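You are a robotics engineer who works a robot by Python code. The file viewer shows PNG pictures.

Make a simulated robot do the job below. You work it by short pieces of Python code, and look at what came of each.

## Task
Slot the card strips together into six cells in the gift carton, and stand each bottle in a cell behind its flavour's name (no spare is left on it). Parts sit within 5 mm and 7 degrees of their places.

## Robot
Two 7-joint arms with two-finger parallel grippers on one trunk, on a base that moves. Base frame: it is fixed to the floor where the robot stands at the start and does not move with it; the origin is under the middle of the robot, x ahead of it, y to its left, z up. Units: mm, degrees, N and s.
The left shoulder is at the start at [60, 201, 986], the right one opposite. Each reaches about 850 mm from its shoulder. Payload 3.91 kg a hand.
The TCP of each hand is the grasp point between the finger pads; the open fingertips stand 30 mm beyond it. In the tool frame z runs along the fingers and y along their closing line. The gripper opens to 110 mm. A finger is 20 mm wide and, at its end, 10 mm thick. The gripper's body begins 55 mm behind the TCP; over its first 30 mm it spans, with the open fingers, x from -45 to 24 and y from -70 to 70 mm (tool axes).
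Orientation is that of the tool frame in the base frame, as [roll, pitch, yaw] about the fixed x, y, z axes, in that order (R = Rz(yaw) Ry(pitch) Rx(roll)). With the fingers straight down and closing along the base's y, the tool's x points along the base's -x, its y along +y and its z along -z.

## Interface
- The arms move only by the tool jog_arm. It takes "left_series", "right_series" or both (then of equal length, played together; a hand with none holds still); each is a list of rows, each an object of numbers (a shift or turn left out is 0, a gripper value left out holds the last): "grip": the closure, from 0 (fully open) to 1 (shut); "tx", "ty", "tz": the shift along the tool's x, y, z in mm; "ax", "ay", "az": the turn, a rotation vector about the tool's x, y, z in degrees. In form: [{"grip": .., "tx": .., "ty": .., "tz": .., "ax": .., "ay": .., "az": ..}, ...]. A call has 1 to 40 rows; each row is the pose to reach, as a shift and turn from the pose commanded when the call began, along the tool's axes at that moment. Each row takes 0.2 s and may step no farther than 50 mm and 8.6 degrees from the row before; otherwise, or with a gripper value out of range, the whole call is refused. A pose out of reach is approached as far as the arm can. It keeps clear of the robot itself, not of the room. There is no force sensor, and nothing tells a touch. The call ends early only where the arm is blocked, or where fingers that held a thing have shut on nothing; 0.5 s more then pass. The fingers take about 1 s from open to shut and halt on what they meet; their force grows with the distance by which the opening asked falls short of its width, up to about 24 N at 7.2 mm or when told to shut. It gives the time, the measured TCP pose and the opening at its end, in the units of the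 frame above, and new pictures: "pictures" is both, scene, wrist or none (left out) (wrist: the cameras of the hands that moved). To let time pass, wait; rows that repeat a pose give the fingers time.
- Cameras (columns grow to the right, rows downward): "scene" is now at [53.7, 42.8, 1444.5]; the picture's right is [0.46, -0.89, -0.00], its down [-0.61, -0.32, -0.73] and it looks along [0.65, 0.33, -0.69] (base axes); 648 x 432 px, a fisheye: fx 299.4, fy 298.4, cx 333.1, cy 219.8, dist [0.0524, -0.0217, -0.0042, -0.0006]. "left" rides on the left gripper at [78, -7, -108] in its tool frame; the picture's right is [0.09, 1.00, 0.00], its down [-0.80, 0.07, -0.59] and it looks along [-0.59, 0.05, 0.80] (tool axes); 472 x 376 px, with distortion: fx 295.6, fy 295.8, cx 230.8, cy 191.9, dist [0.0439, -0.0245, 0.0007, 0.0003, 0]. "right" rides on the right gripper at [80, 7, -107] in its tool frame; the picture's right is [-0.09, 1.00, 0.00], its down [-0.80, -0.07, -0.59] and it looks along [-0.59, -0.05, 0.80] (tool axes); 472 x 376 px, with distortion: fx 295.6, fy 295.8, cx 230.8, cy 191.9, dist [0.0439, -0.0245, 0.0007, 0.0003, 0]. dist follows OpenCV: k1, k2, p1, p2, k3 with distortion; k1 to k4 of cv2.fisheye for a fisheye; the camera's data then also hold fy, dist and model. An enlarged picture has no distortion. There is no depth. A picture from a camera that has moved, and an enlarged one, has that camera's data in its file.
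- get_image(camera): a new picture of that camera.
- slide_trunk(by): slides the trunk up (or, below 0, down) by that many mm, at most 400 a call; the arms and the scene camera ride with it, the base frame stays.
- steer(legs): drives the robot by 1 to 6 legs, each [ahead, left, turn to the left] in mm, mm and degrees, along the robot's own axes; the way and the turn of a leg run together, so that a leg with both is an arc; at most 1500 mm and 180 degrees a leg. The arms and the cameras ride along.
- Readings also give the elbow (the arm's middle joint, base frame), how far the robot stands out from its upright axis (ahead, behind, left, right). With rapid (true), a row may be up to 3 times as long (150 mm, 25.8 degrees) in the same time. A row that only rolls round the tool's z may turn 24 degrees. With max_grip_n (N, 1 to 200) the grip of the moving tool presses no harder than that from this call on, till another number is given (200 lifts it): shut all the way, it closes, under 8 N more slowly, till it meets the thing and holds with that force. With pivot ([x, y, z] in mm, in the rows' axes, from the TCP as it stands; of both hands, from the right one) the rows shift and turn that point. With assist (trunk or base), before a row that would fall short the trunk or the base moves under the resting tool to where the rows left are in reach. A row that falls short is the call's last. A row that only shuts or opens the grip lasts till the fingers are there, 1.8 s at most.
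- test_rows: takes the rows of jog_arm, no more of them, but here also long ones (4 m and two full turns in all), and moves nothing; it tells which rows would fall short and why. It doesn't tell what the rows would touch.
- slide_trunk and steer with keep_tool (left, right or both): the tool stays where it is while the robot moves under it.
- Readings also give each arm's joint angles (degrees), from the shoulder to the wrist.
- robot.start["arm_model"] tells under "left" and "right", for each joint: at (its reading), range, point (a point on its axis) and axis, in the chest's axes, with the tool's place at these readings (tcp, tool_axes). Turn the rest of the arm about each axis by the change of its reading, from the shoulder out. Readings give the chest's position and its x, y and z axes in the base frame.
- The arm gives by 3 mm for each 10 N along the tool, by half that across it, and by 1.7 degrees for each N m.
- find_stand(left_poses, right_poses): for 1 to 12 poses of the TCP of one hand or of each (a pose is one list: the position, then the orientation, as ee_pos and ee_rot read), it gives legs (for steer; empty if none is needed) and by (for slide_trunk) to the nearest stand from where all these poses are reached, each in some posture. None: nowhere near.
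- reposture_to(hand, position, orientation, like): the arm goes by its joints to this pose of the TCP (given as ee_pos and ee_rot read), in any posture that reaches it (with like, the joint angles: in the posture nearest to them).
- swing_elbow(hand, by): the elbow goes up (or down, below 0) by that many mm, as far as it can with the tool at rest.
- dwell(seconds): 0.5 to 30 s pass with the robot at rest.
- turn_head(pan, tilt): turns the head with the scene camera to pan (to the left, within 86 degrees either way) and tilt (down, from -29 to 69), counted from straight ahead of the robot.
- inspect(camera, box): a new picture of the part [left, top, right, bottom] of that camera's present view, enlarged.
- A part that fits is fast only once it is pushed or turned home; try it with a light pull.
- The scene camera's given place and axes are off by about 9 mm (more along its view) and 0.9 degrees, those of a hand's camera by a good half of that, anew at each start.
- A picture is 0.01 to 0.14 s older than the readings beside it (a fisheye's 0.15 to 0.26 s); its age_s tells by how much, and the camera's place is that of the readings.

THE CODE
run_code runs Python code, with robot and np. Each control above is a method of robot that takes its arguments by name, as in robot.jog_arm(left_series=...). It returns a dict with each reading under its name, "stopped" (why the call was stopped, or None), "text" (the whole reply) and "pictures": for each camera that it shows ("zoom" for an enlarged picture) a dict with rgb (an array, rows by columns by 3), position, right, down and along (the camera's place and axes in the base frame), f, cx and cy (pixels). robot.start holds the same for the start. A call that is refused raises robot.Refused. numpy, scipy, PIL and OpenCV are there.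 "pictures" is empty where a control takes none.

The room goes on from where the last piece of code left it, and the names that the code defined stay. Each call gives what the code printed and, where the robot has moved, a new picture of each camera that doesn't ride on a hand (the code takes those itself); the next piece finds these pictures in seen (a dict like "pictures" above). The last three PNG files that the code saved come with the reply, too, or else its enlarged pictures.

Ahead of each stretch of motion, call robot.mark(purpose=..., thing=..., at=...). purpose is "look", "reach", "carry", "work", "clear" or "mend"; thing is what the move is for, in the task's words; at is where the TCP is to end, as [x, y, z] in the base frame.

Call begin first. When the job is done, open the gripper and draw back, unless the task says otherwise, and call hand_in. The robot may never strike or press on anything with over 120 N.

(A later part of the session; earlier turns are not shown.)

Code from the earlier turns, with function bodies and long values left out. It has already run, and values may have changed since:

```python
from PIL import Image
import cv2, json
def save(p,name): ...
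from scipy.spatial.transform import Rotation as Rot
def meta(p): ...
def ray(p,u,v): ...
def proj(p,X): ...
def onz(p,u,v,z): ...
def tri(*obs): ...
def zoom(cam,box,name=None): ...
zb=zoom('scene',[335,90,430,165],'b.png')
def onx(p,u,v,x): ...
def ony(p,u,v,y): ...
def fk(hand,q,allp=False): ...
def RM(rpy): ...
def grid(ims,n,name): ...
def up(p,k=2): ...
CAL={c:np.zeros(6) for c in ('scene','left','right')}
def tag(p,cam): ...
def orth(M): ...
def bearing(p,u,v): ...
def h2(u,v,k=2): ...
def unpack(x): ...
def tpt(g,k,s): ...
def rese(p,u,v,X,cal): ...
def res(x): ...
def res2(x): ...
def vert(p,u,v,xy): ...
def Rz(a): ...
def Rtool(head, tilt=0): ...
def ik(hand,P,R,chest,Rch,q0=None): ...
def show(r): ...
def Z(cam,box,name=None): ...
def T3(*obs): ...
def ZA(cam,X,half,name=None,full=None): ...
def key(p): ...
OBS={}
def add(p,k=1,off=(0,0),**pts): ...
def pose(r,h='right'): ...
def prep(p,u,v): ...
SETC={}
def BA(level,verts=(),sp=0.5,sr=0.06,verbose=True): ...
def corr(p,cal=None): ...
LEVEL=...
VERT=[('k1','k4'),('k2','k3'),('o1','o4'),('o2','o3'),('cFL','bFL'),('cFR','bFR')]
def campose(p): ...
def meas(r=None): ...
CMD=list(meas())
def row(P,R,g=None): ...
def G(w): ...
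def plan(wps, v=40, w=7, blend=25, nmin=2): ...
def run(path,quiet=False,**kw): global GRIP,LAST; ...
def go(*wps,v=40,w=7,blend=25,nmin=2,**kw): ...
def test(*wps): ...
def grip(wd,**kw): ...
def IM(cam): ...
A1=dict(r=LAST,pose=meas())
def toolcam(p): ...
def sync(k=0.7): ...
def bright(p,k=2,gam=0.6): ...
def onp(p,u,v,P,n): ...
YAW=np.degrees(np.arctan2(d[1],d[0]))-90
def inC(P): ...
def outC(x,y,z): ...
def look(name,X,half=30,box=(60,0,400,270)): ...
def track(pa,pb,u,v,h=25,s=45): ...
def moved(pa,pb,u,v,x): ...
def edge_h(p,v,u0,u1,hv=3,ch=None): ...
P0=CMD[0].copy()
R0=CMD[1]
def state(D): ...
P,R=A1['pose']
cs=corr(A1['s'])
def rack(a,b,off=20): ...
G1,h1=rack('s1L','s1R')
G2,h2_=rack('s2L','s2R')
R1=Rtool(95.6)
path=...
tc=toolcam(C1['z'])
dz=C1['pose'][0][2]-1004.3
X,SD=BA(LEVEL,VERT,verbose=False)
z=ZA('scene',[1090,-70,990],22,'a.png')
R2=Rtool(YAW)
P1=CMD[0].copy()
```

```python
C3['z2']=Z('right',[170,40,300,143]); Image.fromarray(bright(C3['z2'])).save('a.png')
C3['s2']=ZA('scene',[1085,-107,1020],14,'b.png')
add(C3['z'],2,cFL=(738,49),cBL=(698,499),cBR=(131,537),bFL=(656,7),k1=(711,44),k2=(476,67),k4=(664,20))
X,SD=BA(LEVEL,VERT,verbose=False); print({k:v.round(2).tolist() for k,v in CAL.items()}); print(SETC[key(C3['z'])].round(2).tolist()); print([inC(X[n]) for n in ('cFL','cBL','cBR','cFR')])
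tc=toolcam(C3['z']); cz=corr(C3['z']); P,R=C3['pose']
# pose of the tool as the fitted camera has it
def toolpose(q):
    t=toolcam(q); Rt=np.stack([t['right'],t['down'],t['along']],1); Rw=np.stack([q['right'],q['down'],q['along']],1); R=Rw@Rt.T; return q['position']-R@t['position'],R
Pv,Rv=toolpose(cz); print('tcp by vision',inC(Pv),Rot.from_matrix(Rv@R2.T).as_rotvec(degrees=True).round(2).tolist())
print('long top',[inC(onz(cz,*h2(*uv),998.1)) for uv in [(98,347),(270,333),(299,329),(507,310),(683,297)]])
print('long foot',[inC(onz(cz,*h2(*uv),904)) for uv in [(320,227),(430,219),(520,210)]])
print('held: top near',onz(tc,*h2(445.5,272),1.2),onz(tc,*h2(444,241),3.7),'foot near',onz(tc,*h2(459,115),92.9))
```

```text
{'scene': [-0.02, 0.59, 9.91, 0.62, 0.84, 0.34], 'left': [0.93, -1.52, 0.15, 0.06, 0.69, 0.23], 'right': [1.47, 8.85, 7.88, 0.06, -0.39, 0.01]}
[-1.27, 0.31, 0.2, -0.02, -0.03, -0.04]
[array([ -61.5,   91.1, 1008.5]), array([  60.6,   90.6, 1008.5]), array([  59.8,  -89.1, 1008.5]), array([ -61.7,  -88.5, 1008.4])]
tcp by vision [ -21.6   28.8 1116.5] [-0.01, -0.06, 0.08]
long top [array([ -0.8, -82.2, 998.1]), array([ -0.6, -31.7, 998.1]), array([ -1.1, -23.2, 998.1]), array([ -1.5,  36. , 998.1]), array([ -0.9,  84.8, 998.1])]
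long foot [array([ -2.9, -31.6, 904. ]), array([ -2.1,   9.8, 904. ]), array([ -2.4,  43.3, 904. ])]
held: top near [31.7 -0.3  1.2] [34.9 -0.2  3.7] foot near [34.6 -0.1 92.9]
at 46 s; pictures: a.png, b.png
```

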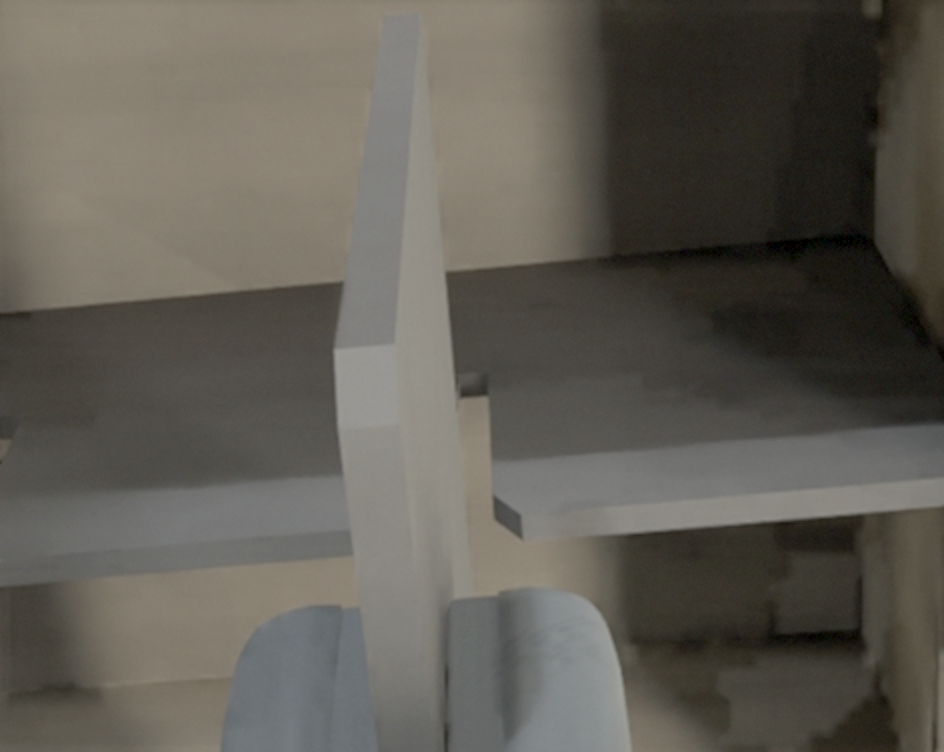

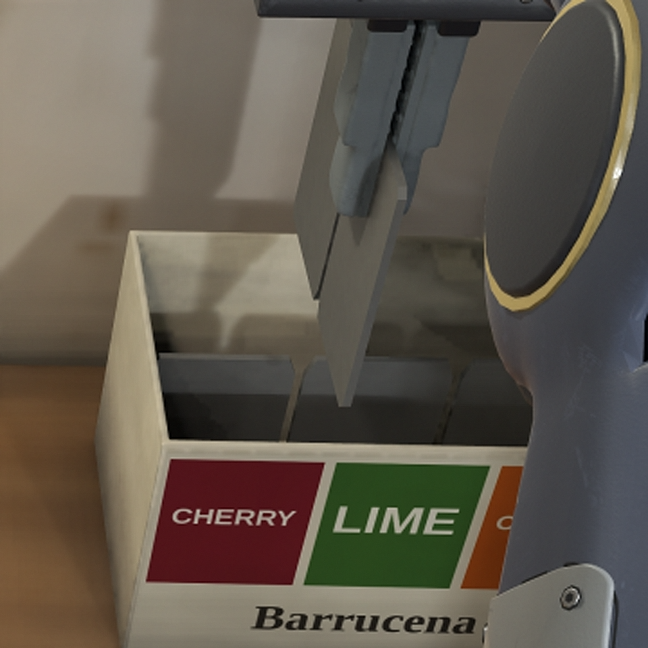

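```python
for n in list(OBS):
    OBS[n]=[o for o in OBS[n] if o[0] is not C3['z'] and not (o[0] is C1['z'] and n in ('s1R','s2R'))]
add(C3['z'],2,cFL2=(738,49),cBL2=(698,499),k12=(711,44),k22=(476,67),k42=(664,20))
add(C3['s2'],cFL2=(162,446),cBL2=(132,231),k12=(170,459),k22=(324,462),k42=(146,581))
LEVEL[3]+=['cFL2','cBL2']; LEVEL[5]+=['k12','k22']; LEVEL[6]+=['k42']; VERT.append(('k12','k42'))
X,SD=BA(LEVEL,VERT,verbose=False); print({k:v.round(2).tolist() for k,v in CAL.items()}); print(SETC[key(C3['z'])].round(2).tolist()); print([inC(X[n]) for n in ('cFL','cBL','cBR','cFR','cFL2','cBL2')])
tc=toolcam(C3['z']); cz=corr(C3['z']); t2=toolcam(C3['z2']); c2=corr(C3['z2']); cs=corr(C3['s2'])
Pv,Rv=toolpose(cz); print('tcp by vision',inC(Pv),Rot.from_matrix(Rv@R2.T).as_rotvec(degrees=True).round(2).tolist())
print('cBR',inC(onz(cz,*h2(131,537),1008.8)),'front rim outer/inner',[inC(onz(cz,*h2(*uv),1008.8)) for uv in [(10,116),(10,129),(450,79),(450,91),(720,65)]])
print('long top',[inC(onz(cz,*h2(*uv),998.1)) for uv in [(98,347),(270,333),(299,329),(507,310),(683,297)]])
print('long top z2',[inC(onz(c2,*h2(*uv),998.1)) for uv in [(521,514),(524,540),(900,481),(900,509),(20,558),(20,584)]])
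print('slot',[inC(onz(c2,*h2(*uv),z_)) for uv,z_ in [((494,497),993),((495,519),993),((486,373),950.5),((488,395),950.5),((459,397),950.5)]])
print('long foot',[inC(onz(c2,*h2(*uv),904)) for uv in [(100,305),(600,258)]])
print('held: top near',onz(t2,*h2(370,427),1.2),onz(t2,*h2(364,347),4),'foot near',onz(t2,*h2(401,16),92.6))
for nme,a,b in [('foot',(401,16),(345,405)),('top',(364,347),(398,199))]:
    Q,e=tri((c2,*h2(*a)),(cs,*b)); print(nme,inC(Q),Rv.T@(Q-Pv),e)
print('scene: slots',[inC(onp(cs,*uv,outC(-0.7,0,0),Rz(YAW)[:,0])) for uv in [(295,385),(287,430),(453,388),(442,435)]])
```

```text
{'scene': [-0.23, 0.58, 9.06, 0.63, 0.87, 0.33], 'left': [0.99, -1.53, -0.34, 0.04, 0.67, 0.23], 'right': [1.63, 8.86, 7.38, 0.05, -0.46, 0.08]}
[-0.12, 0.02, 0.07, 0.0, -0.01, 0.0]
[array([ -61.2,   90.4, 1008.9]), array([  61.1,   89.9, 1008.9]), array([  61. ,  -89.9, 1008.9]), array([ -61.2,  -89.4, 1008.9]), array([ -61.9,   92.6, 1008.9]), array([  59.7,   91.5, 1008.9])]
tcp by vision [ -21.8   30.  1116.4] [0.04, -0.04, 0.06]
cBR [  58.6  -88.3 1008.8] front rim outer/inner [array([ -63.4,  -75.2, 1008.8]), array([ -60.8,  -76.4, 1008.8]), array([ -61.7,   28.2, 1008.8]), array([ -59.2,   27.9, 1008.8]), array([ -58.9,   89.1, 1008.8])]
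long top [array([ -1.4, -81.1, 998.1]), array([ -1.1, -30.5, 998.1]), array([ -1.6, -22. , 998.1]), array([ -1.8,  37.3, 998.1]), array([ -1.2,  86.1, 998.1])]
long top z2 [array([ -2.9,  36.9, 998.1]), array([  0. ,  37. , 998.1]), array([ -2.9,  77.5, 998.1]), array([  0.2,  77.6, 998.1]), array([ -2.9, -18. , 998.1]), array([  0.1, -18.6, 998.1])]
slot [array([ -3.1,  34.1, 993. ]), array([ -0.6,  34. , 993. ]), array([ -3.1,  33.7, 950.5]), array([ -0.4,  33.7, 950.5]), array([ -0.4,  30.1, 950.5])]
long foot [array([ -3.1, -21.7, 904. ]), array([ -3.1,  50.6, 904. ])]
held: top near [31.6 -0.   1.2] [34.8 -0.1  4. ] foot near [35.  -0.  92.6]
foot [ -56.9   30.2 1024.9] [35.1  0.2 91.5] [0.2, 0.2]
top [ -56.7   30.5 1113.4] [34.9  0.5  3. ] [0.5, 0.5]
scene: slots [array([ -0.7,  32.4, 984.7]), array([ -0.7,  31.2, 961.8]), array([ -0.7, -27.1, 984.7]), array([ -0.7, -28.5, 960.7])]
at 46 s; pictures: none, as the robot has not moved
```

```python
def dC(x,y,z): return Rz(YAW)@np.array([x,y,z],float)
Pb=CMD[0].copy()
robot.mark(purpose='work',thing='first short card strip into the left slot',at=outC(-23.8,31.9,999).round(1).tolist())
go((Pb+dC(-2.05,0.2,-6),R2),(Pb+dC(-2.05,0.2,-56),R2),v=7,blend=2)
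look('C4',[1085,-105,1000],30); C4['z2']=Z('right',[200,80,380,223]); Image.fromarray(bright(C4['z2'])).save('c.png')
```

```text
t 48.4 tcp [1070.8 -107.5 1060.3] err [-0.8 -0.8 -1.7] [0.09, 0.09, 0.24] w 1.9 q [24.9, 48.7, -10.1, 41.0, -9.6, 80.4, -3.5] elb [759.7, -98.9, 1319.6] trunk 1.0 []
tcp in carton [ -23.4   30.5 1060.3]
at 48 s; pictures: scene, b.png, a.png, c.png
```

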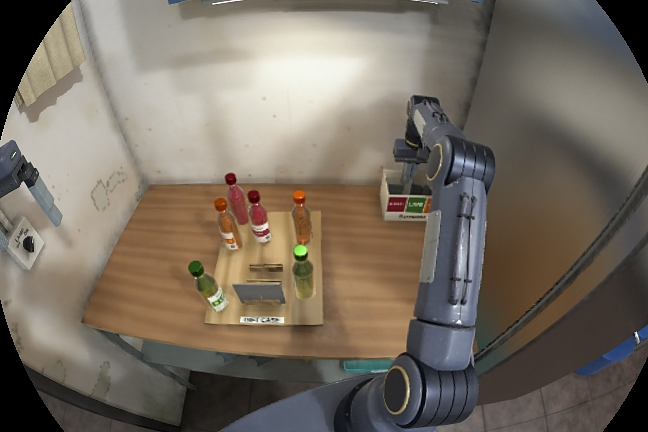

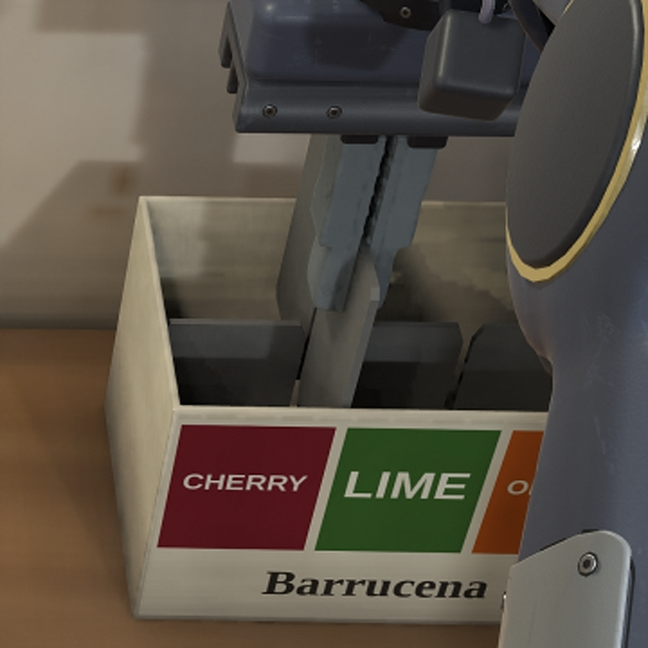

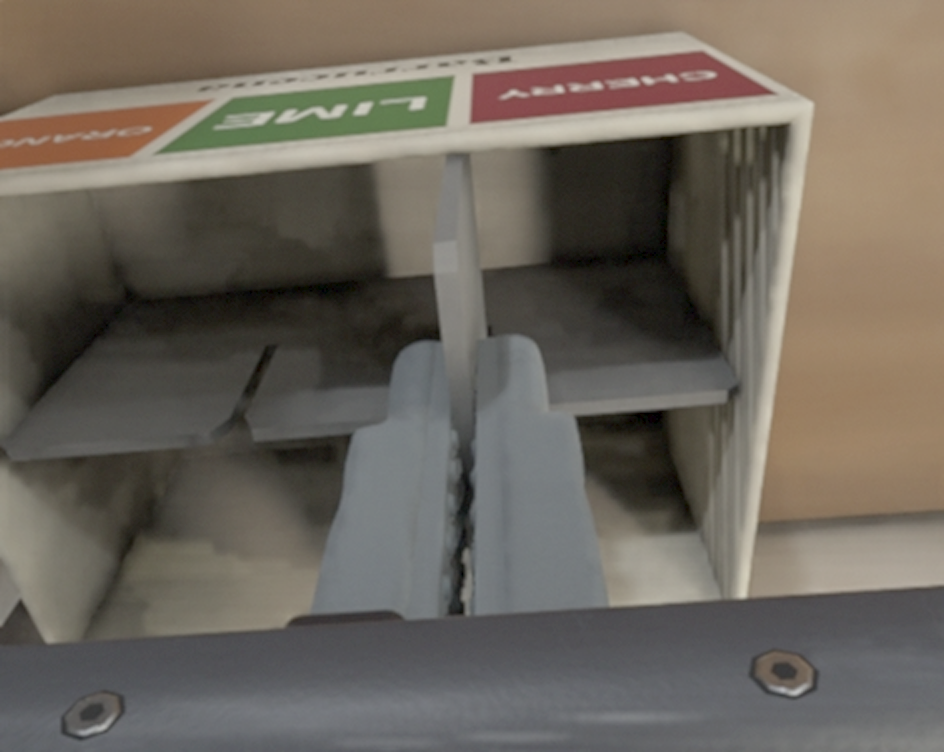

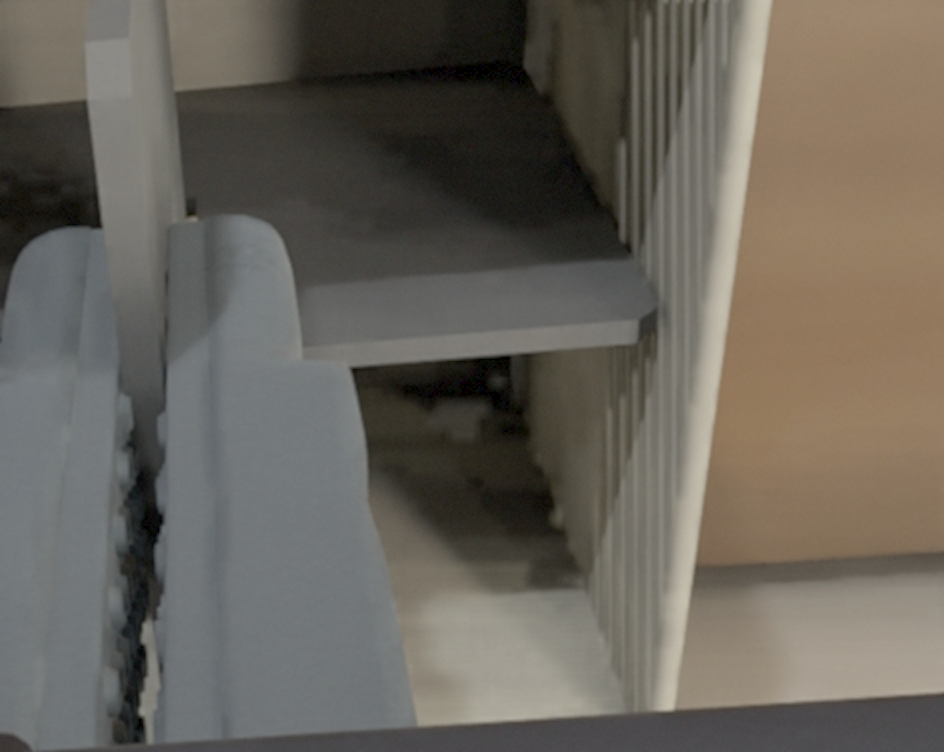

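```python
t2=toolcam(C4['z2']); tc=toolcam(C4['z']); zz=C4['pose'][0][2]
e=onz(t2,*h2(196,198),zz-950.5); print('slot left edge',e,'top',onz(t2,*h2(638,332),zz-998.1),onz(t2,*h2(400,351),zz-998.1),'other slot',onz(tc,*h2(271,345),zz-950.5))
dy=float(np.clip(e[1]-1.8,0,2.5)); print(dy)
Pb=CMD[0].copy()
go((Pb+dC(0,0,-8),R2),(Pb+dC(0,dy,-16),R2),(Pb+dC(0,dy,-(zz-999.3)-2),R2),v=7,blend=2)
look('C5',[1085,-105,990],30);
```

```text
slot left edge [-20.7   2.9 109.8] top [-22.6  55.   62.2] [-22.6  26.8  62.2] other slot [-20.7 -58.6 109.8]
1.0887271594291883
t 50.9 tcp [1070.6 -106.6  999.4] err [-0.9 -0.9  0.4] [-0.01, 0.03, 0.21] w 1.9 q [26.4, 52.2, -10.1, 45.2, -9.3, 72.4, -3.2] elb [770.5, -102.2, 1301.3] trunk 1.0 []
tcp in carton [-23.5  31.4 999.4]
at 51 s; pictures: scene, b.png, a.png
```

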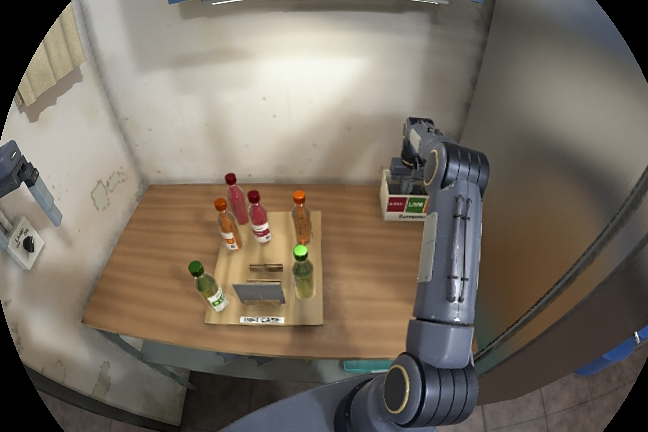

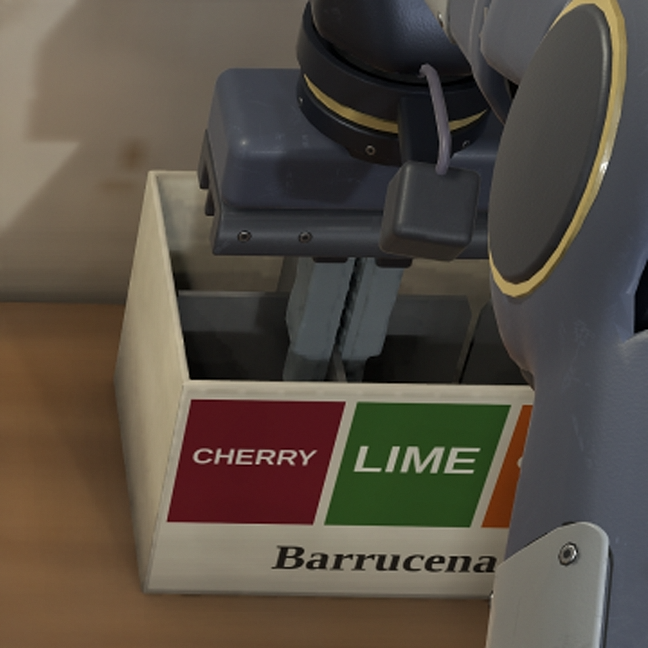

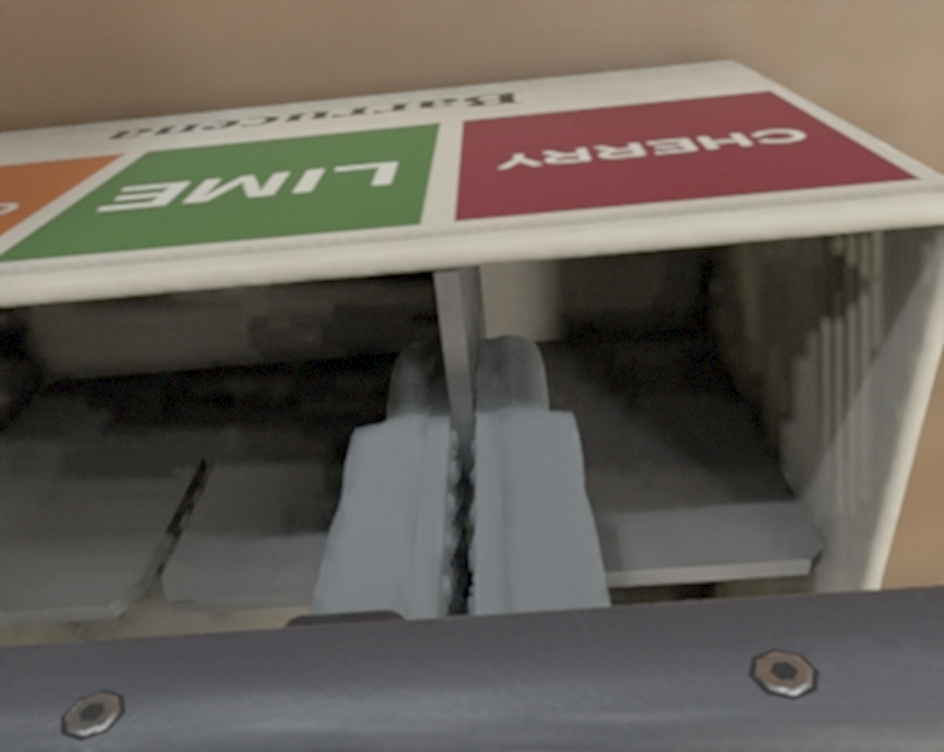

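```python
Pb=CMD[0].copy()
run([(Pb+[0,0,dz],R2,None) for dz in (-1.5,-3,-3)])
C6=dict(pose=meas(),z=Z('right',[60,0,400,270]),s=ZA('scene',[1085,-105,990],30))
run([(Pb+[0,0,dz],R2,None) for dz in (0,3,5)])
look('C7',[1085,-105,990],30)
for D in (C6,C7): print('long strip end in hand cam',np.round(track(C5['z'],D['z'],400,282,h=12,s=12),2),'label',np.round(track(C5['z'],D['z'],228,109,h=12,s=12),2),'scene long top',np.round(track(C5['s'],D['s'],462,300,h=14,s=14),2),'scene label',np.round(track(C5['s'],D['s'],348,405,h=14,s=14),2))
```

```text
t 51.6 tcp [1071.1 -105.8  999.4] err [-0.4 -0.2  3.4] [-0.18, -0.13, 0.29] w 1.9 q [26.2, 52.2, -10.2, 45.4, -9.5, 72.2, -3.0] elb [770.9, -102.5, 1299.5] trunk 1.0 []
t 52.6 tcp [1070.5 -106.7 1002.3] err [-1.  -1.  -1.7] [0.07, 0.03, 0.27] w 1.9 q [26.2, 51.8, -10.1, 45.4, -9.3, 72.7, -3.2] elb [770.3, -103.5, 1301.5] trunk 1.0 []
tcp in carton [ -23.6   31.3 1002.3]
long strip end in hand cam [398.4 282.9] label [226.  109.9] scene long top [461.9 301.6] scene label [347.6 404.8]
long strip end in hand cam [396.7 277.9] label [227.  108.3] scene long top [452.7 301.6] scene label [338.8 404.8]
at 53 s; pictures: scene, b.png, a.png
```

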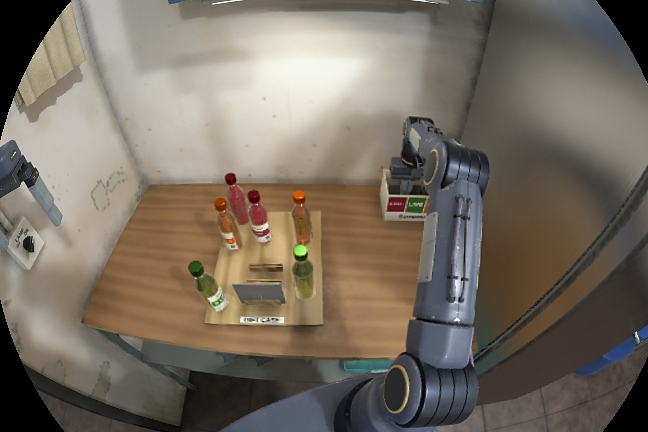

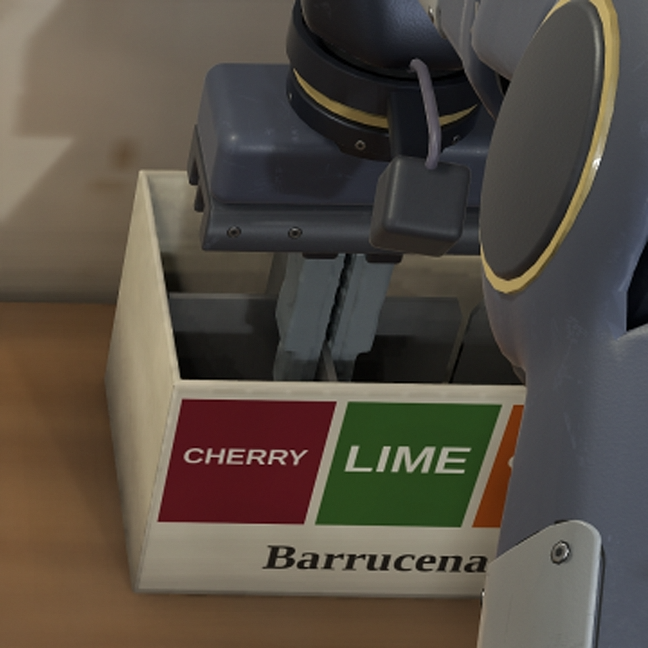

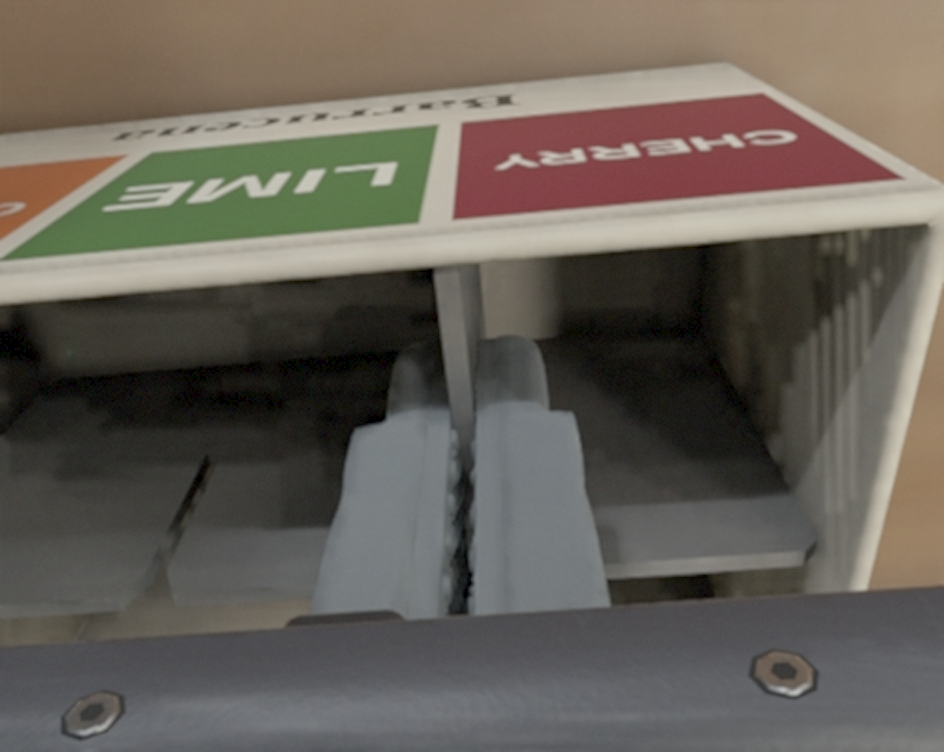

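```python
run([(Pb+[0,0,dz],R2,None) for dz in (3,1)])
robot.mark(purpose='clear',thing='first short card strip',at=(Pb+[0,0,70]).round(1).tolist())
grip(16)
C8=dict(pose=meas(),z=Z('right',[60,0,400,270]))
P0=CMD[0].copy(); G2,h2_=rack('s2L','s2R',21); print(G2,h2_)
robot.mark(purpose='reach',thing='second short card strip',at=[round(G2[0]),round(G2[1]),1006])
go((P0+[0,0,15],R2,32),(P0+[0,0,85],R2),([1020,-60,1165],Rtool(YAW+8)),([G2[0],G2[1],1165],R1),([G2[0],G2[1],1058],R1),blend=14)
look('D1',[730,260,1040],50);
```

```text
t 53.3 tcp [1070.6 -106.3  999.9] err [-0.9 -0.7 -0.1] [0.07, -0.07, 0.24] w 1.9 q [26.3, 52.1, -10.1, 45.4, -9.3, 72.3, -3.2] elb [772.6, -104.6, 1301.0] trunk 1.0 []
t 54.1 tcp [1070.4 -107.   997.6] err [-1.1 -1.4 -2.4] [0.1, 0.01, -0.16] w 16.3 q [26.3, 52.0, -10.2, 45.8, -9.3, 72.1, -2.7] elb [769.4, -102.0, 1301.5] trunk 1.0 []
[ 720.2  247.3 1004.5] 95.45678741717585
t 59.7 tcp [ 719.7  248.  1057.6] err [-0.5  0.7 -0.4] [0.03, 0.27, 0.11] w 32.3 q [-16.4, 34.0, 13.3, 102.1, -29.5, 58.4, -19.8] elb [655.8, -14.3, 1426.8] trunk 1.0 []
tcp in carton [-361.   398.7 1057.6]
at 60 s; pictures: scene, b.png, a.png
```

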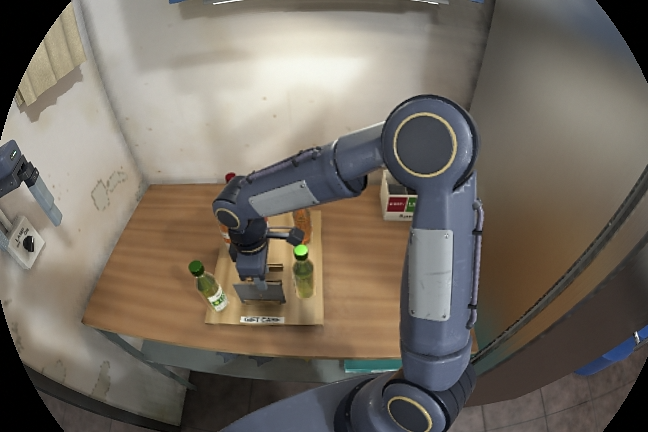

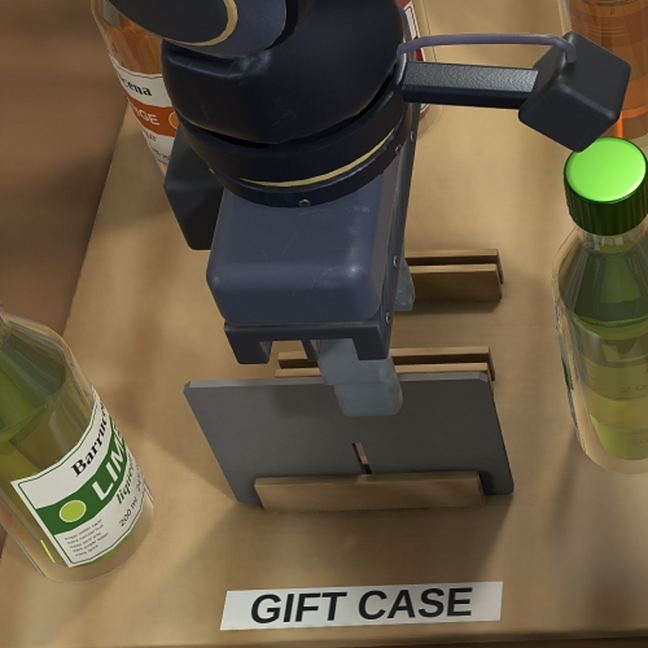

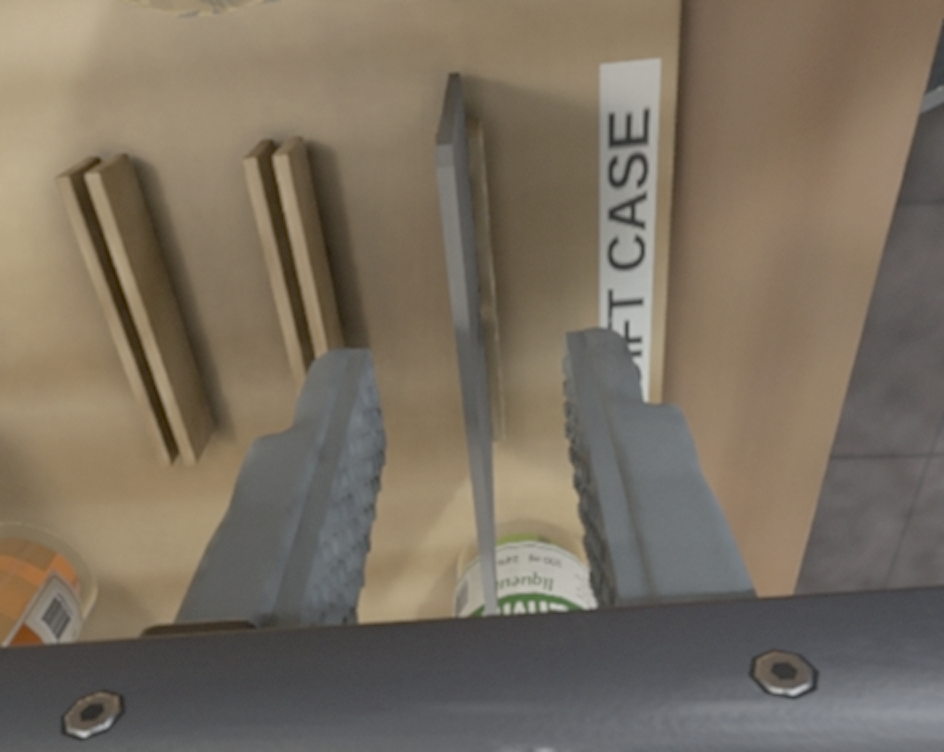

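```python
tc=toolcam(D1['z']); dz=D1['pose'][0][2]-1004.4
a=onz(tc,*h2(444,144),dz+3); b=onz(tc,*h2(489,590),dz); print(a,b,onz(tc,*h2(454,72),dz+91))
sync(1.0)
sh=CMD[1]@np.array([np.clip(a[0]-35.5,-2,2),np.clip(0.7*a[1]+0.3*b[1],-3,3),0])
go((CMD[0]+[sh[0],sh[1],1006-CMD[0][2]],R1),v=25)
grip(0)
robot.mark(purpose='carry',thing='second short card strip',at=outC(-23,-26.5,1000).round(1).tolist())
sync(0.7); P1=CMD[0].copy()
go(([P1[0],P1[1],1232],CMD[1]),([1005,-80,1215],Rtool(YAW+8)),(outC(-22.5,-26,1150),R2),(outC(-22.5,-26,1119),R2),blend=18)
look('D2',[1085,-135,1020],32); D2['z2']=Z('right',[170,40,300,143]); Image.fromarray(bright(D2['z2'])).save('c.png')
```

```text
[36.4 -1.8 56.2] [-66.6  -2.3  53.2] [ 36.6  -2.3 144.2]
t 61.0 tcp [ 721.7  246.9 1004.6] err [-0.1 -0.4 -1.4] [-0.09, -0.03, 0.08] w 32.3 q [-16.0, 39.5, 10.5, 104.7, -33.3, 50.2, -17.3] elb [670.2, 13.6, 1413.2] trunk 1.0 []
t 61.7 tcp [ 722.3  247.6 1006.3] err [0.5 0.3 0.3] [-0.09, 0.06, 0.07] w 2.5 q [-15.9, 39.4, 10.5, 104.6, -33.1, 50.4, -17.5] elb [670.2, 13.6, 1413.2] trunk 1.0 []
t 67.5 tcp [1072.9 -165.6 1118.7] err [-0.9 -1.7 -0.3] [-0.34, -0.2, -0.0] w 2.2 q [29.6, 48.7, -10.5, 27.2, -8.5, 92.3, -10.1] elb [762.6, -122.3, 1312.0] trunk 1.0 []
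tcp in carton [ -23.4  -27.7 1118.7]
at 68 s; pictures: scene, b.png, a.png, c.png
```

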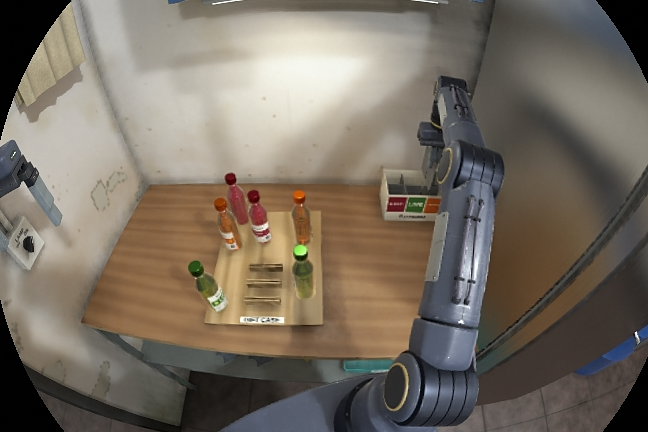

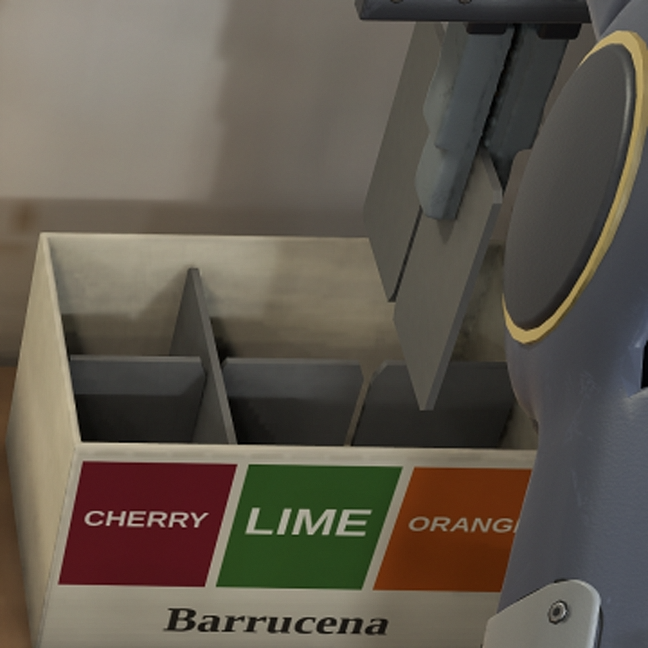

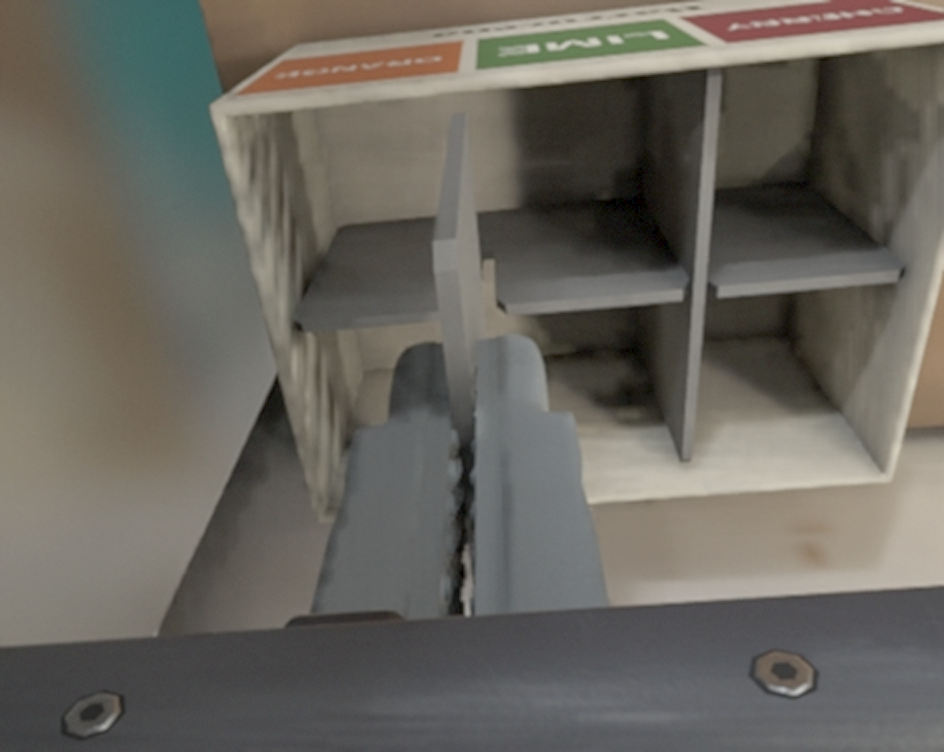

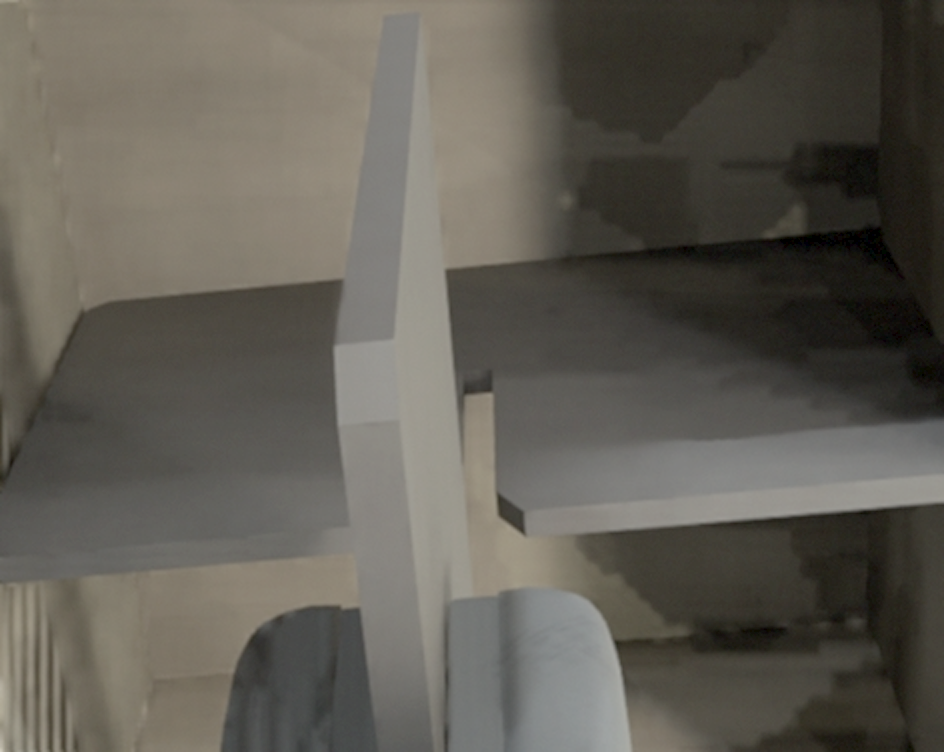

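```python
t2=toolcam(D2['z2']); tc=toolcam(D2['z']); zz=D2['pose'][0][2]
print('long top',[onz(t2,*h2(*uv),zz-998.1) for uv in [(525,509),(528,535),(900,477),(900,505),(20,555),(20,581)]])
print('slot',[onz(t2,*h2(*uv),zz-z_) for uv,z_ in [((498,493),993),((493,392),950.5),((464,394),950.5)]])
print('held',onz(t2,*h2(364,342),4),onz(t2,*h2(402,14),92.6))
print('rim inner front',onz(tc,*h2(455,93),zz-1008.8),'back outer',onz(tc,*h2(590,504),zz-1008.8),onz(tc,*h2(320,523),zz-1008.8))
print('first cross',onz(tc,*h2(714,72),zz-998.1),onz(tc,*h2(687,460),zz-998.1))
cz=corr(D2['z']); print([inC(onz(cz,*h2(*uv),1008.8)) for uv in [(209,104),(319,523),(891,480)]])
print('fridge/wall', inC(onz(cz,*h2(200,2),901)), inC(onz(cz,*h2(277,375),901)), onx(cz,*h2(160,636),1195))
```

```text
long top [array([-19.2,   7.3, 120.6]), array([-22.2,   7.4, 120.6]), array([-19.3,  47.7, 120.6]), array([-22.5,  47.8, 120.6]), array([-19.4, -48.6, 120.6]), array([-22.4, -49.2, 120.6])]
slot [array([-19.1,   4.4, 125.7]), array([-21.8,   4.2, 168.2]), array([-21.7,   0.5, 168.2])]
held [35. -0.  4.] [35.1  0.1 92.6]
rim inner front [ 36.6  -1.2 109.9] back outer [-82.1  28.8 109.9] [-81.8 -57.4 109.9]
first cross [ 33.8  60.9 120.6] [-75.3  60.7 120.6]
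[array([ -62.3,  -86.6, 1008.8]), array([  59.2,  -85.7, 1008.8]), array([  58.1,   92.5, 1008.8])]
fridge/wall [ -77.5 -114.8  901. ] [  56.5 -120.9  901. ] [1195.  -279.9 1018.8]
at 68 s; pictures: none, as the robot has not moved
```

```python
Pb=CMD[0].copy(); R3=Rot.from_rotvec([0.22,0.12,0],degrees=True).as_matrix()@R2
robot.mark(purpose='work',thing='second short card strip into the right slot',at=outC(-24.5,-25.7,999).round(1).tolist())
go((Pb+dC(-1.1,2.0,-7),R3),(Pb+dC(-1.1,2.0,-(zz-999.4)-3.5),R3),v=9,blend=2)
look('D3',[1085,-135,990],32);
```

```text
t 71.0 tcp [1071.  -163.3  999.4] err [-1.5 -1.4  3.1] [-0.01, -0.16, -0.09] w 2.2 q [32.8, 52.4, -8.1, 41.5, -9.6, 74.3, -8.5] elb [773.2, -131.6, 1289.3] trunk 1.0 []
tcp in carton [-25.2 -25.3 999.4]
at 71 s; pictures: scene, b.png, a.png
```

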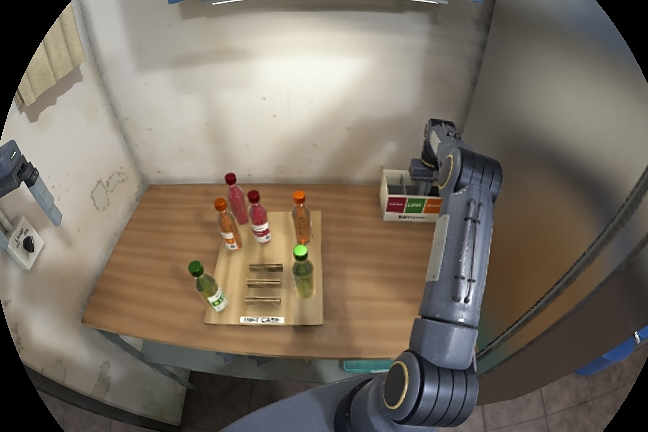

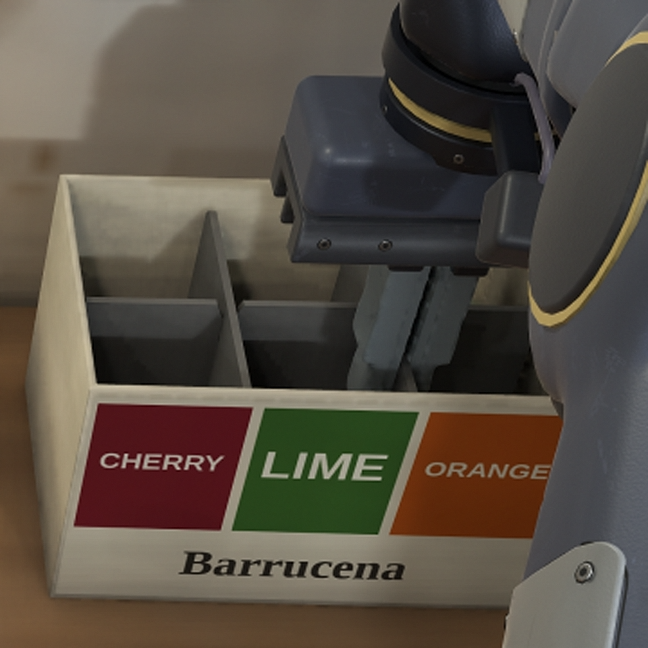

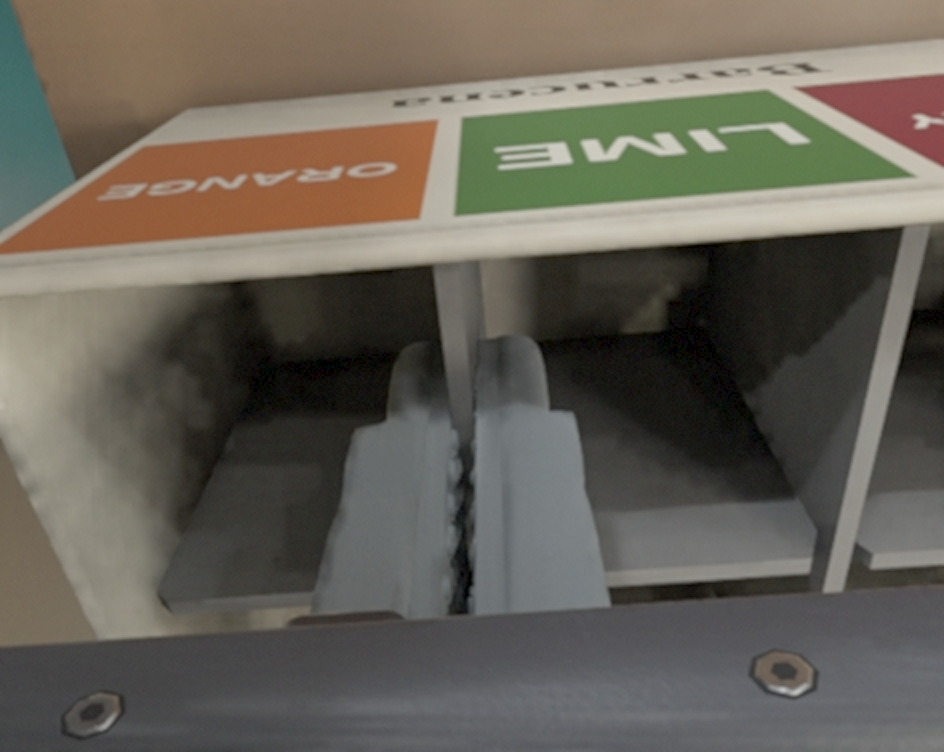

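```python
e1=ZA('scene',[850,290,1010],78,'a.png')
e2=ZA('scene',[1000,-200,1200],60,'b.png')
print({n:proj(corr(e1),X[n])[0].round() for n in LEVEL[1]}); print({n:X[n] for n in LEVEL[1]})
cb=corr(zb); c=X['cherryN']; n=c-cb['position']; n[2]=0; n/=np.linalg.norm(n); t=np.cross([0,0,1],n)
for nm_,uv in [('cap top L',(270,207)),('cap top R',(335,211)),('cap bot L',(267,247)),('cap bot R',(331,252)),('ring L',(265,267)),('ring R',(329,270)),('neck L',(268,284)),('neck R',(322,290)),('sh L',(232,340)),('sh R',(339,350)),('body L',(222,440)),('body R',(325,455))]:
    Q=onp(cb,*uv,c,n); print(nm_,round((Q-c)@t,1),round(Q[2]-c[2],1))
```

```text
{'limeL': array([ 82., 431.]), 'limeR': array([511., 360.]), 'orangeL': array([193., 176.]), 'orangeR': array([507., 152.]), 'cherryF': array([235.,  76.]), 'cherryN': array([330., 147.])}
{'limeL': array([ 698.3,  382.9, 1091.4]), 'limeR': array([ 758.3,  164.9, 1091.3]), 'orangeL': array([ 890.7,  386.8, 1091.4]), 'orangeR': array([ 926.4,  189.8, 1091.4]), 'cherryF': array([ 991.2,  389.9, 1091.4]), 'cherryN': array([ 923.4,  306.1, 1091.4])}
cap top L 15.3 -0.1
cap top R -15.5 0.1
cap bot L 14.6 -19.5
cap bot R -16.2 -19.6
ring L 14.6 -29.4
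ring R -16.4 -28.5
neck L 12.2 -37.7
neck R -14.3 -38.7
sh L 27.1 -67.8
sh R -26.5 -68.6
body L 27.1 -122.8
body R -26.8 -126.2
at 71 s; pictures: a.png, b.png
```

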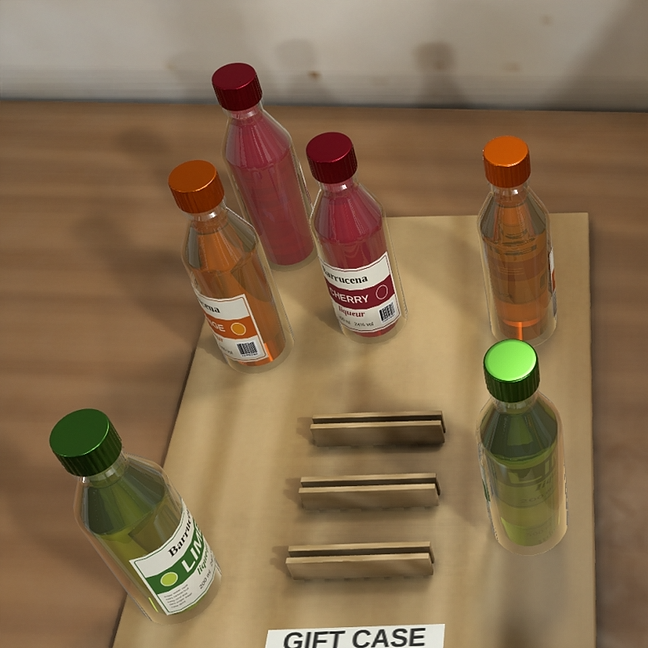

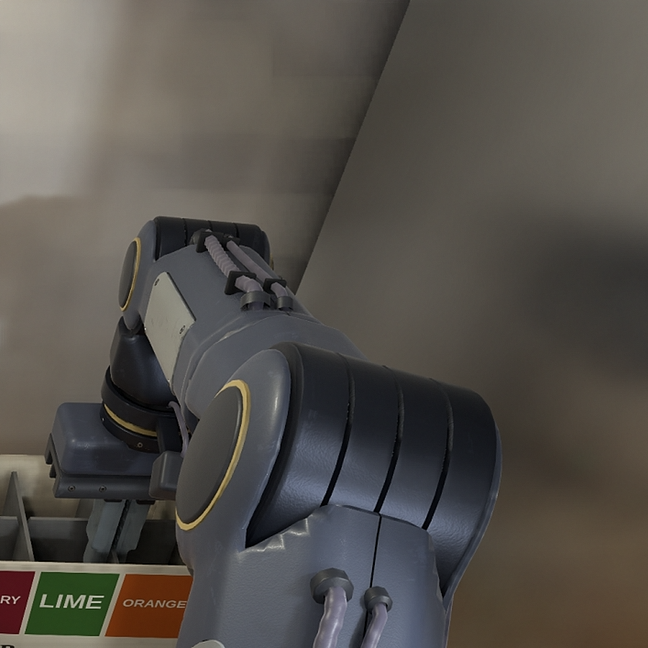

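```python
robot.mark(purpose='clear',thing='second short card strip',at=(CMD[0]+[0,0,70]).round(1).tolist())
P0=CMD[0]+[0,0,3]
run([(P0,R3,None),(P0,R3,G(16))])
D4=dict(pose=meas(),z=Z('right',[60,0,400,270]),s=ZA('scene',[1085,-135,990],32))
def gp(c,R): return np.array([c[0],c[1],c[2]-10.])-12*R[:,2]
RB=Rtool(-3,25); g1=gp(X['orangeR'],RB)
robot.mark(purpose='reach',thing='first orange bottle',at=g1.round(1).tolist())
go((P0+[0,0,15],R3,24),(P0+[0,0,90],R3,24),([1000,-30,1165],Rtool(0,12),52),(g1+[-15,0,72],RB,52),(g1,RB),blend=14)
look('E1',X['orangeR']+[0,0,-70],45);
def circ(c,r,ax=np.array([0,0,1.]),n=72):
    a=np.cross(ax,[0,1,0]);a/=np.linalg.norm(a);b=np.cross(ax,a);t=np.linspace(0,2*np.pi,n)[:,None]; return c+r*(a*np.cos(t)+b*np.sin(t))
def draw(q,curves,k=2,gam=0.7,col=(0,255,255)):
    im=bright(q,k,gam).copy()
    for cv in curves:
        for u,v in (proj(q,cv)+.5)*k-.5:
            if 0<=u<im.shape[1] and 0<=v<im.shape[0]: cv2.circle(im,(int(round(u*8)),int(round(v*8))),8,col,-1,cv2.LINE_AA,3)
    return im
def bottle(top,ax,q,R=26.8):
    n=np.cross(ax,top-q['position']);n/=np.linalg.norm(n); m=np.cross(n,ax); dist=(top-q['position'])@m; s=R/dist
    side=[np.array([top-ax*h+R*(sg*n*np.sqrt(1-s*s)-m*s) for h in np.arange(70,178,6)]) for sg in (1,-1)]
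    return [circ(top,15.2,ax,37),circ(top-ax*19.5,15.2,ax,37),circ(top-ax*178,R,ax,37)]+side
q=corr(E1['z']); Image.fromarray(draw(q,bottle(X['orangeR'],np.array([0,0,1.]),q))).save('a.png')
E1['c']=ZA('scene',[1090,-137,960],36,'c.png')
```

```text
t 71.8 tcp [1071.7 -163.7  998.8] err [-0.8 -1.8 -0.5] [0.05, -0.05, -0.1] w 16.3 q [32.8, 52.4, -8.1, 41.4, -9.5, 74.5, -8.6] elb [769.2, -131.3, 1288.6] trunk 1.0 []
t 76.1 tcp [ 921.2  188.6 1092.6] err [-0.1 -1.4  0.4] [-0.09, -0.17, -0.02] w 50.4 q [-19.8, 33.7, -12.0, 90.5, -41.5, 46.9, 65.5] elb [648.1, -3.7, 1432.1] trunk 1.0 []
tcp in carton [-161.9  331.9 1092.6]
at 76 s; pictures: scene, b.png, a.png, c.png
```

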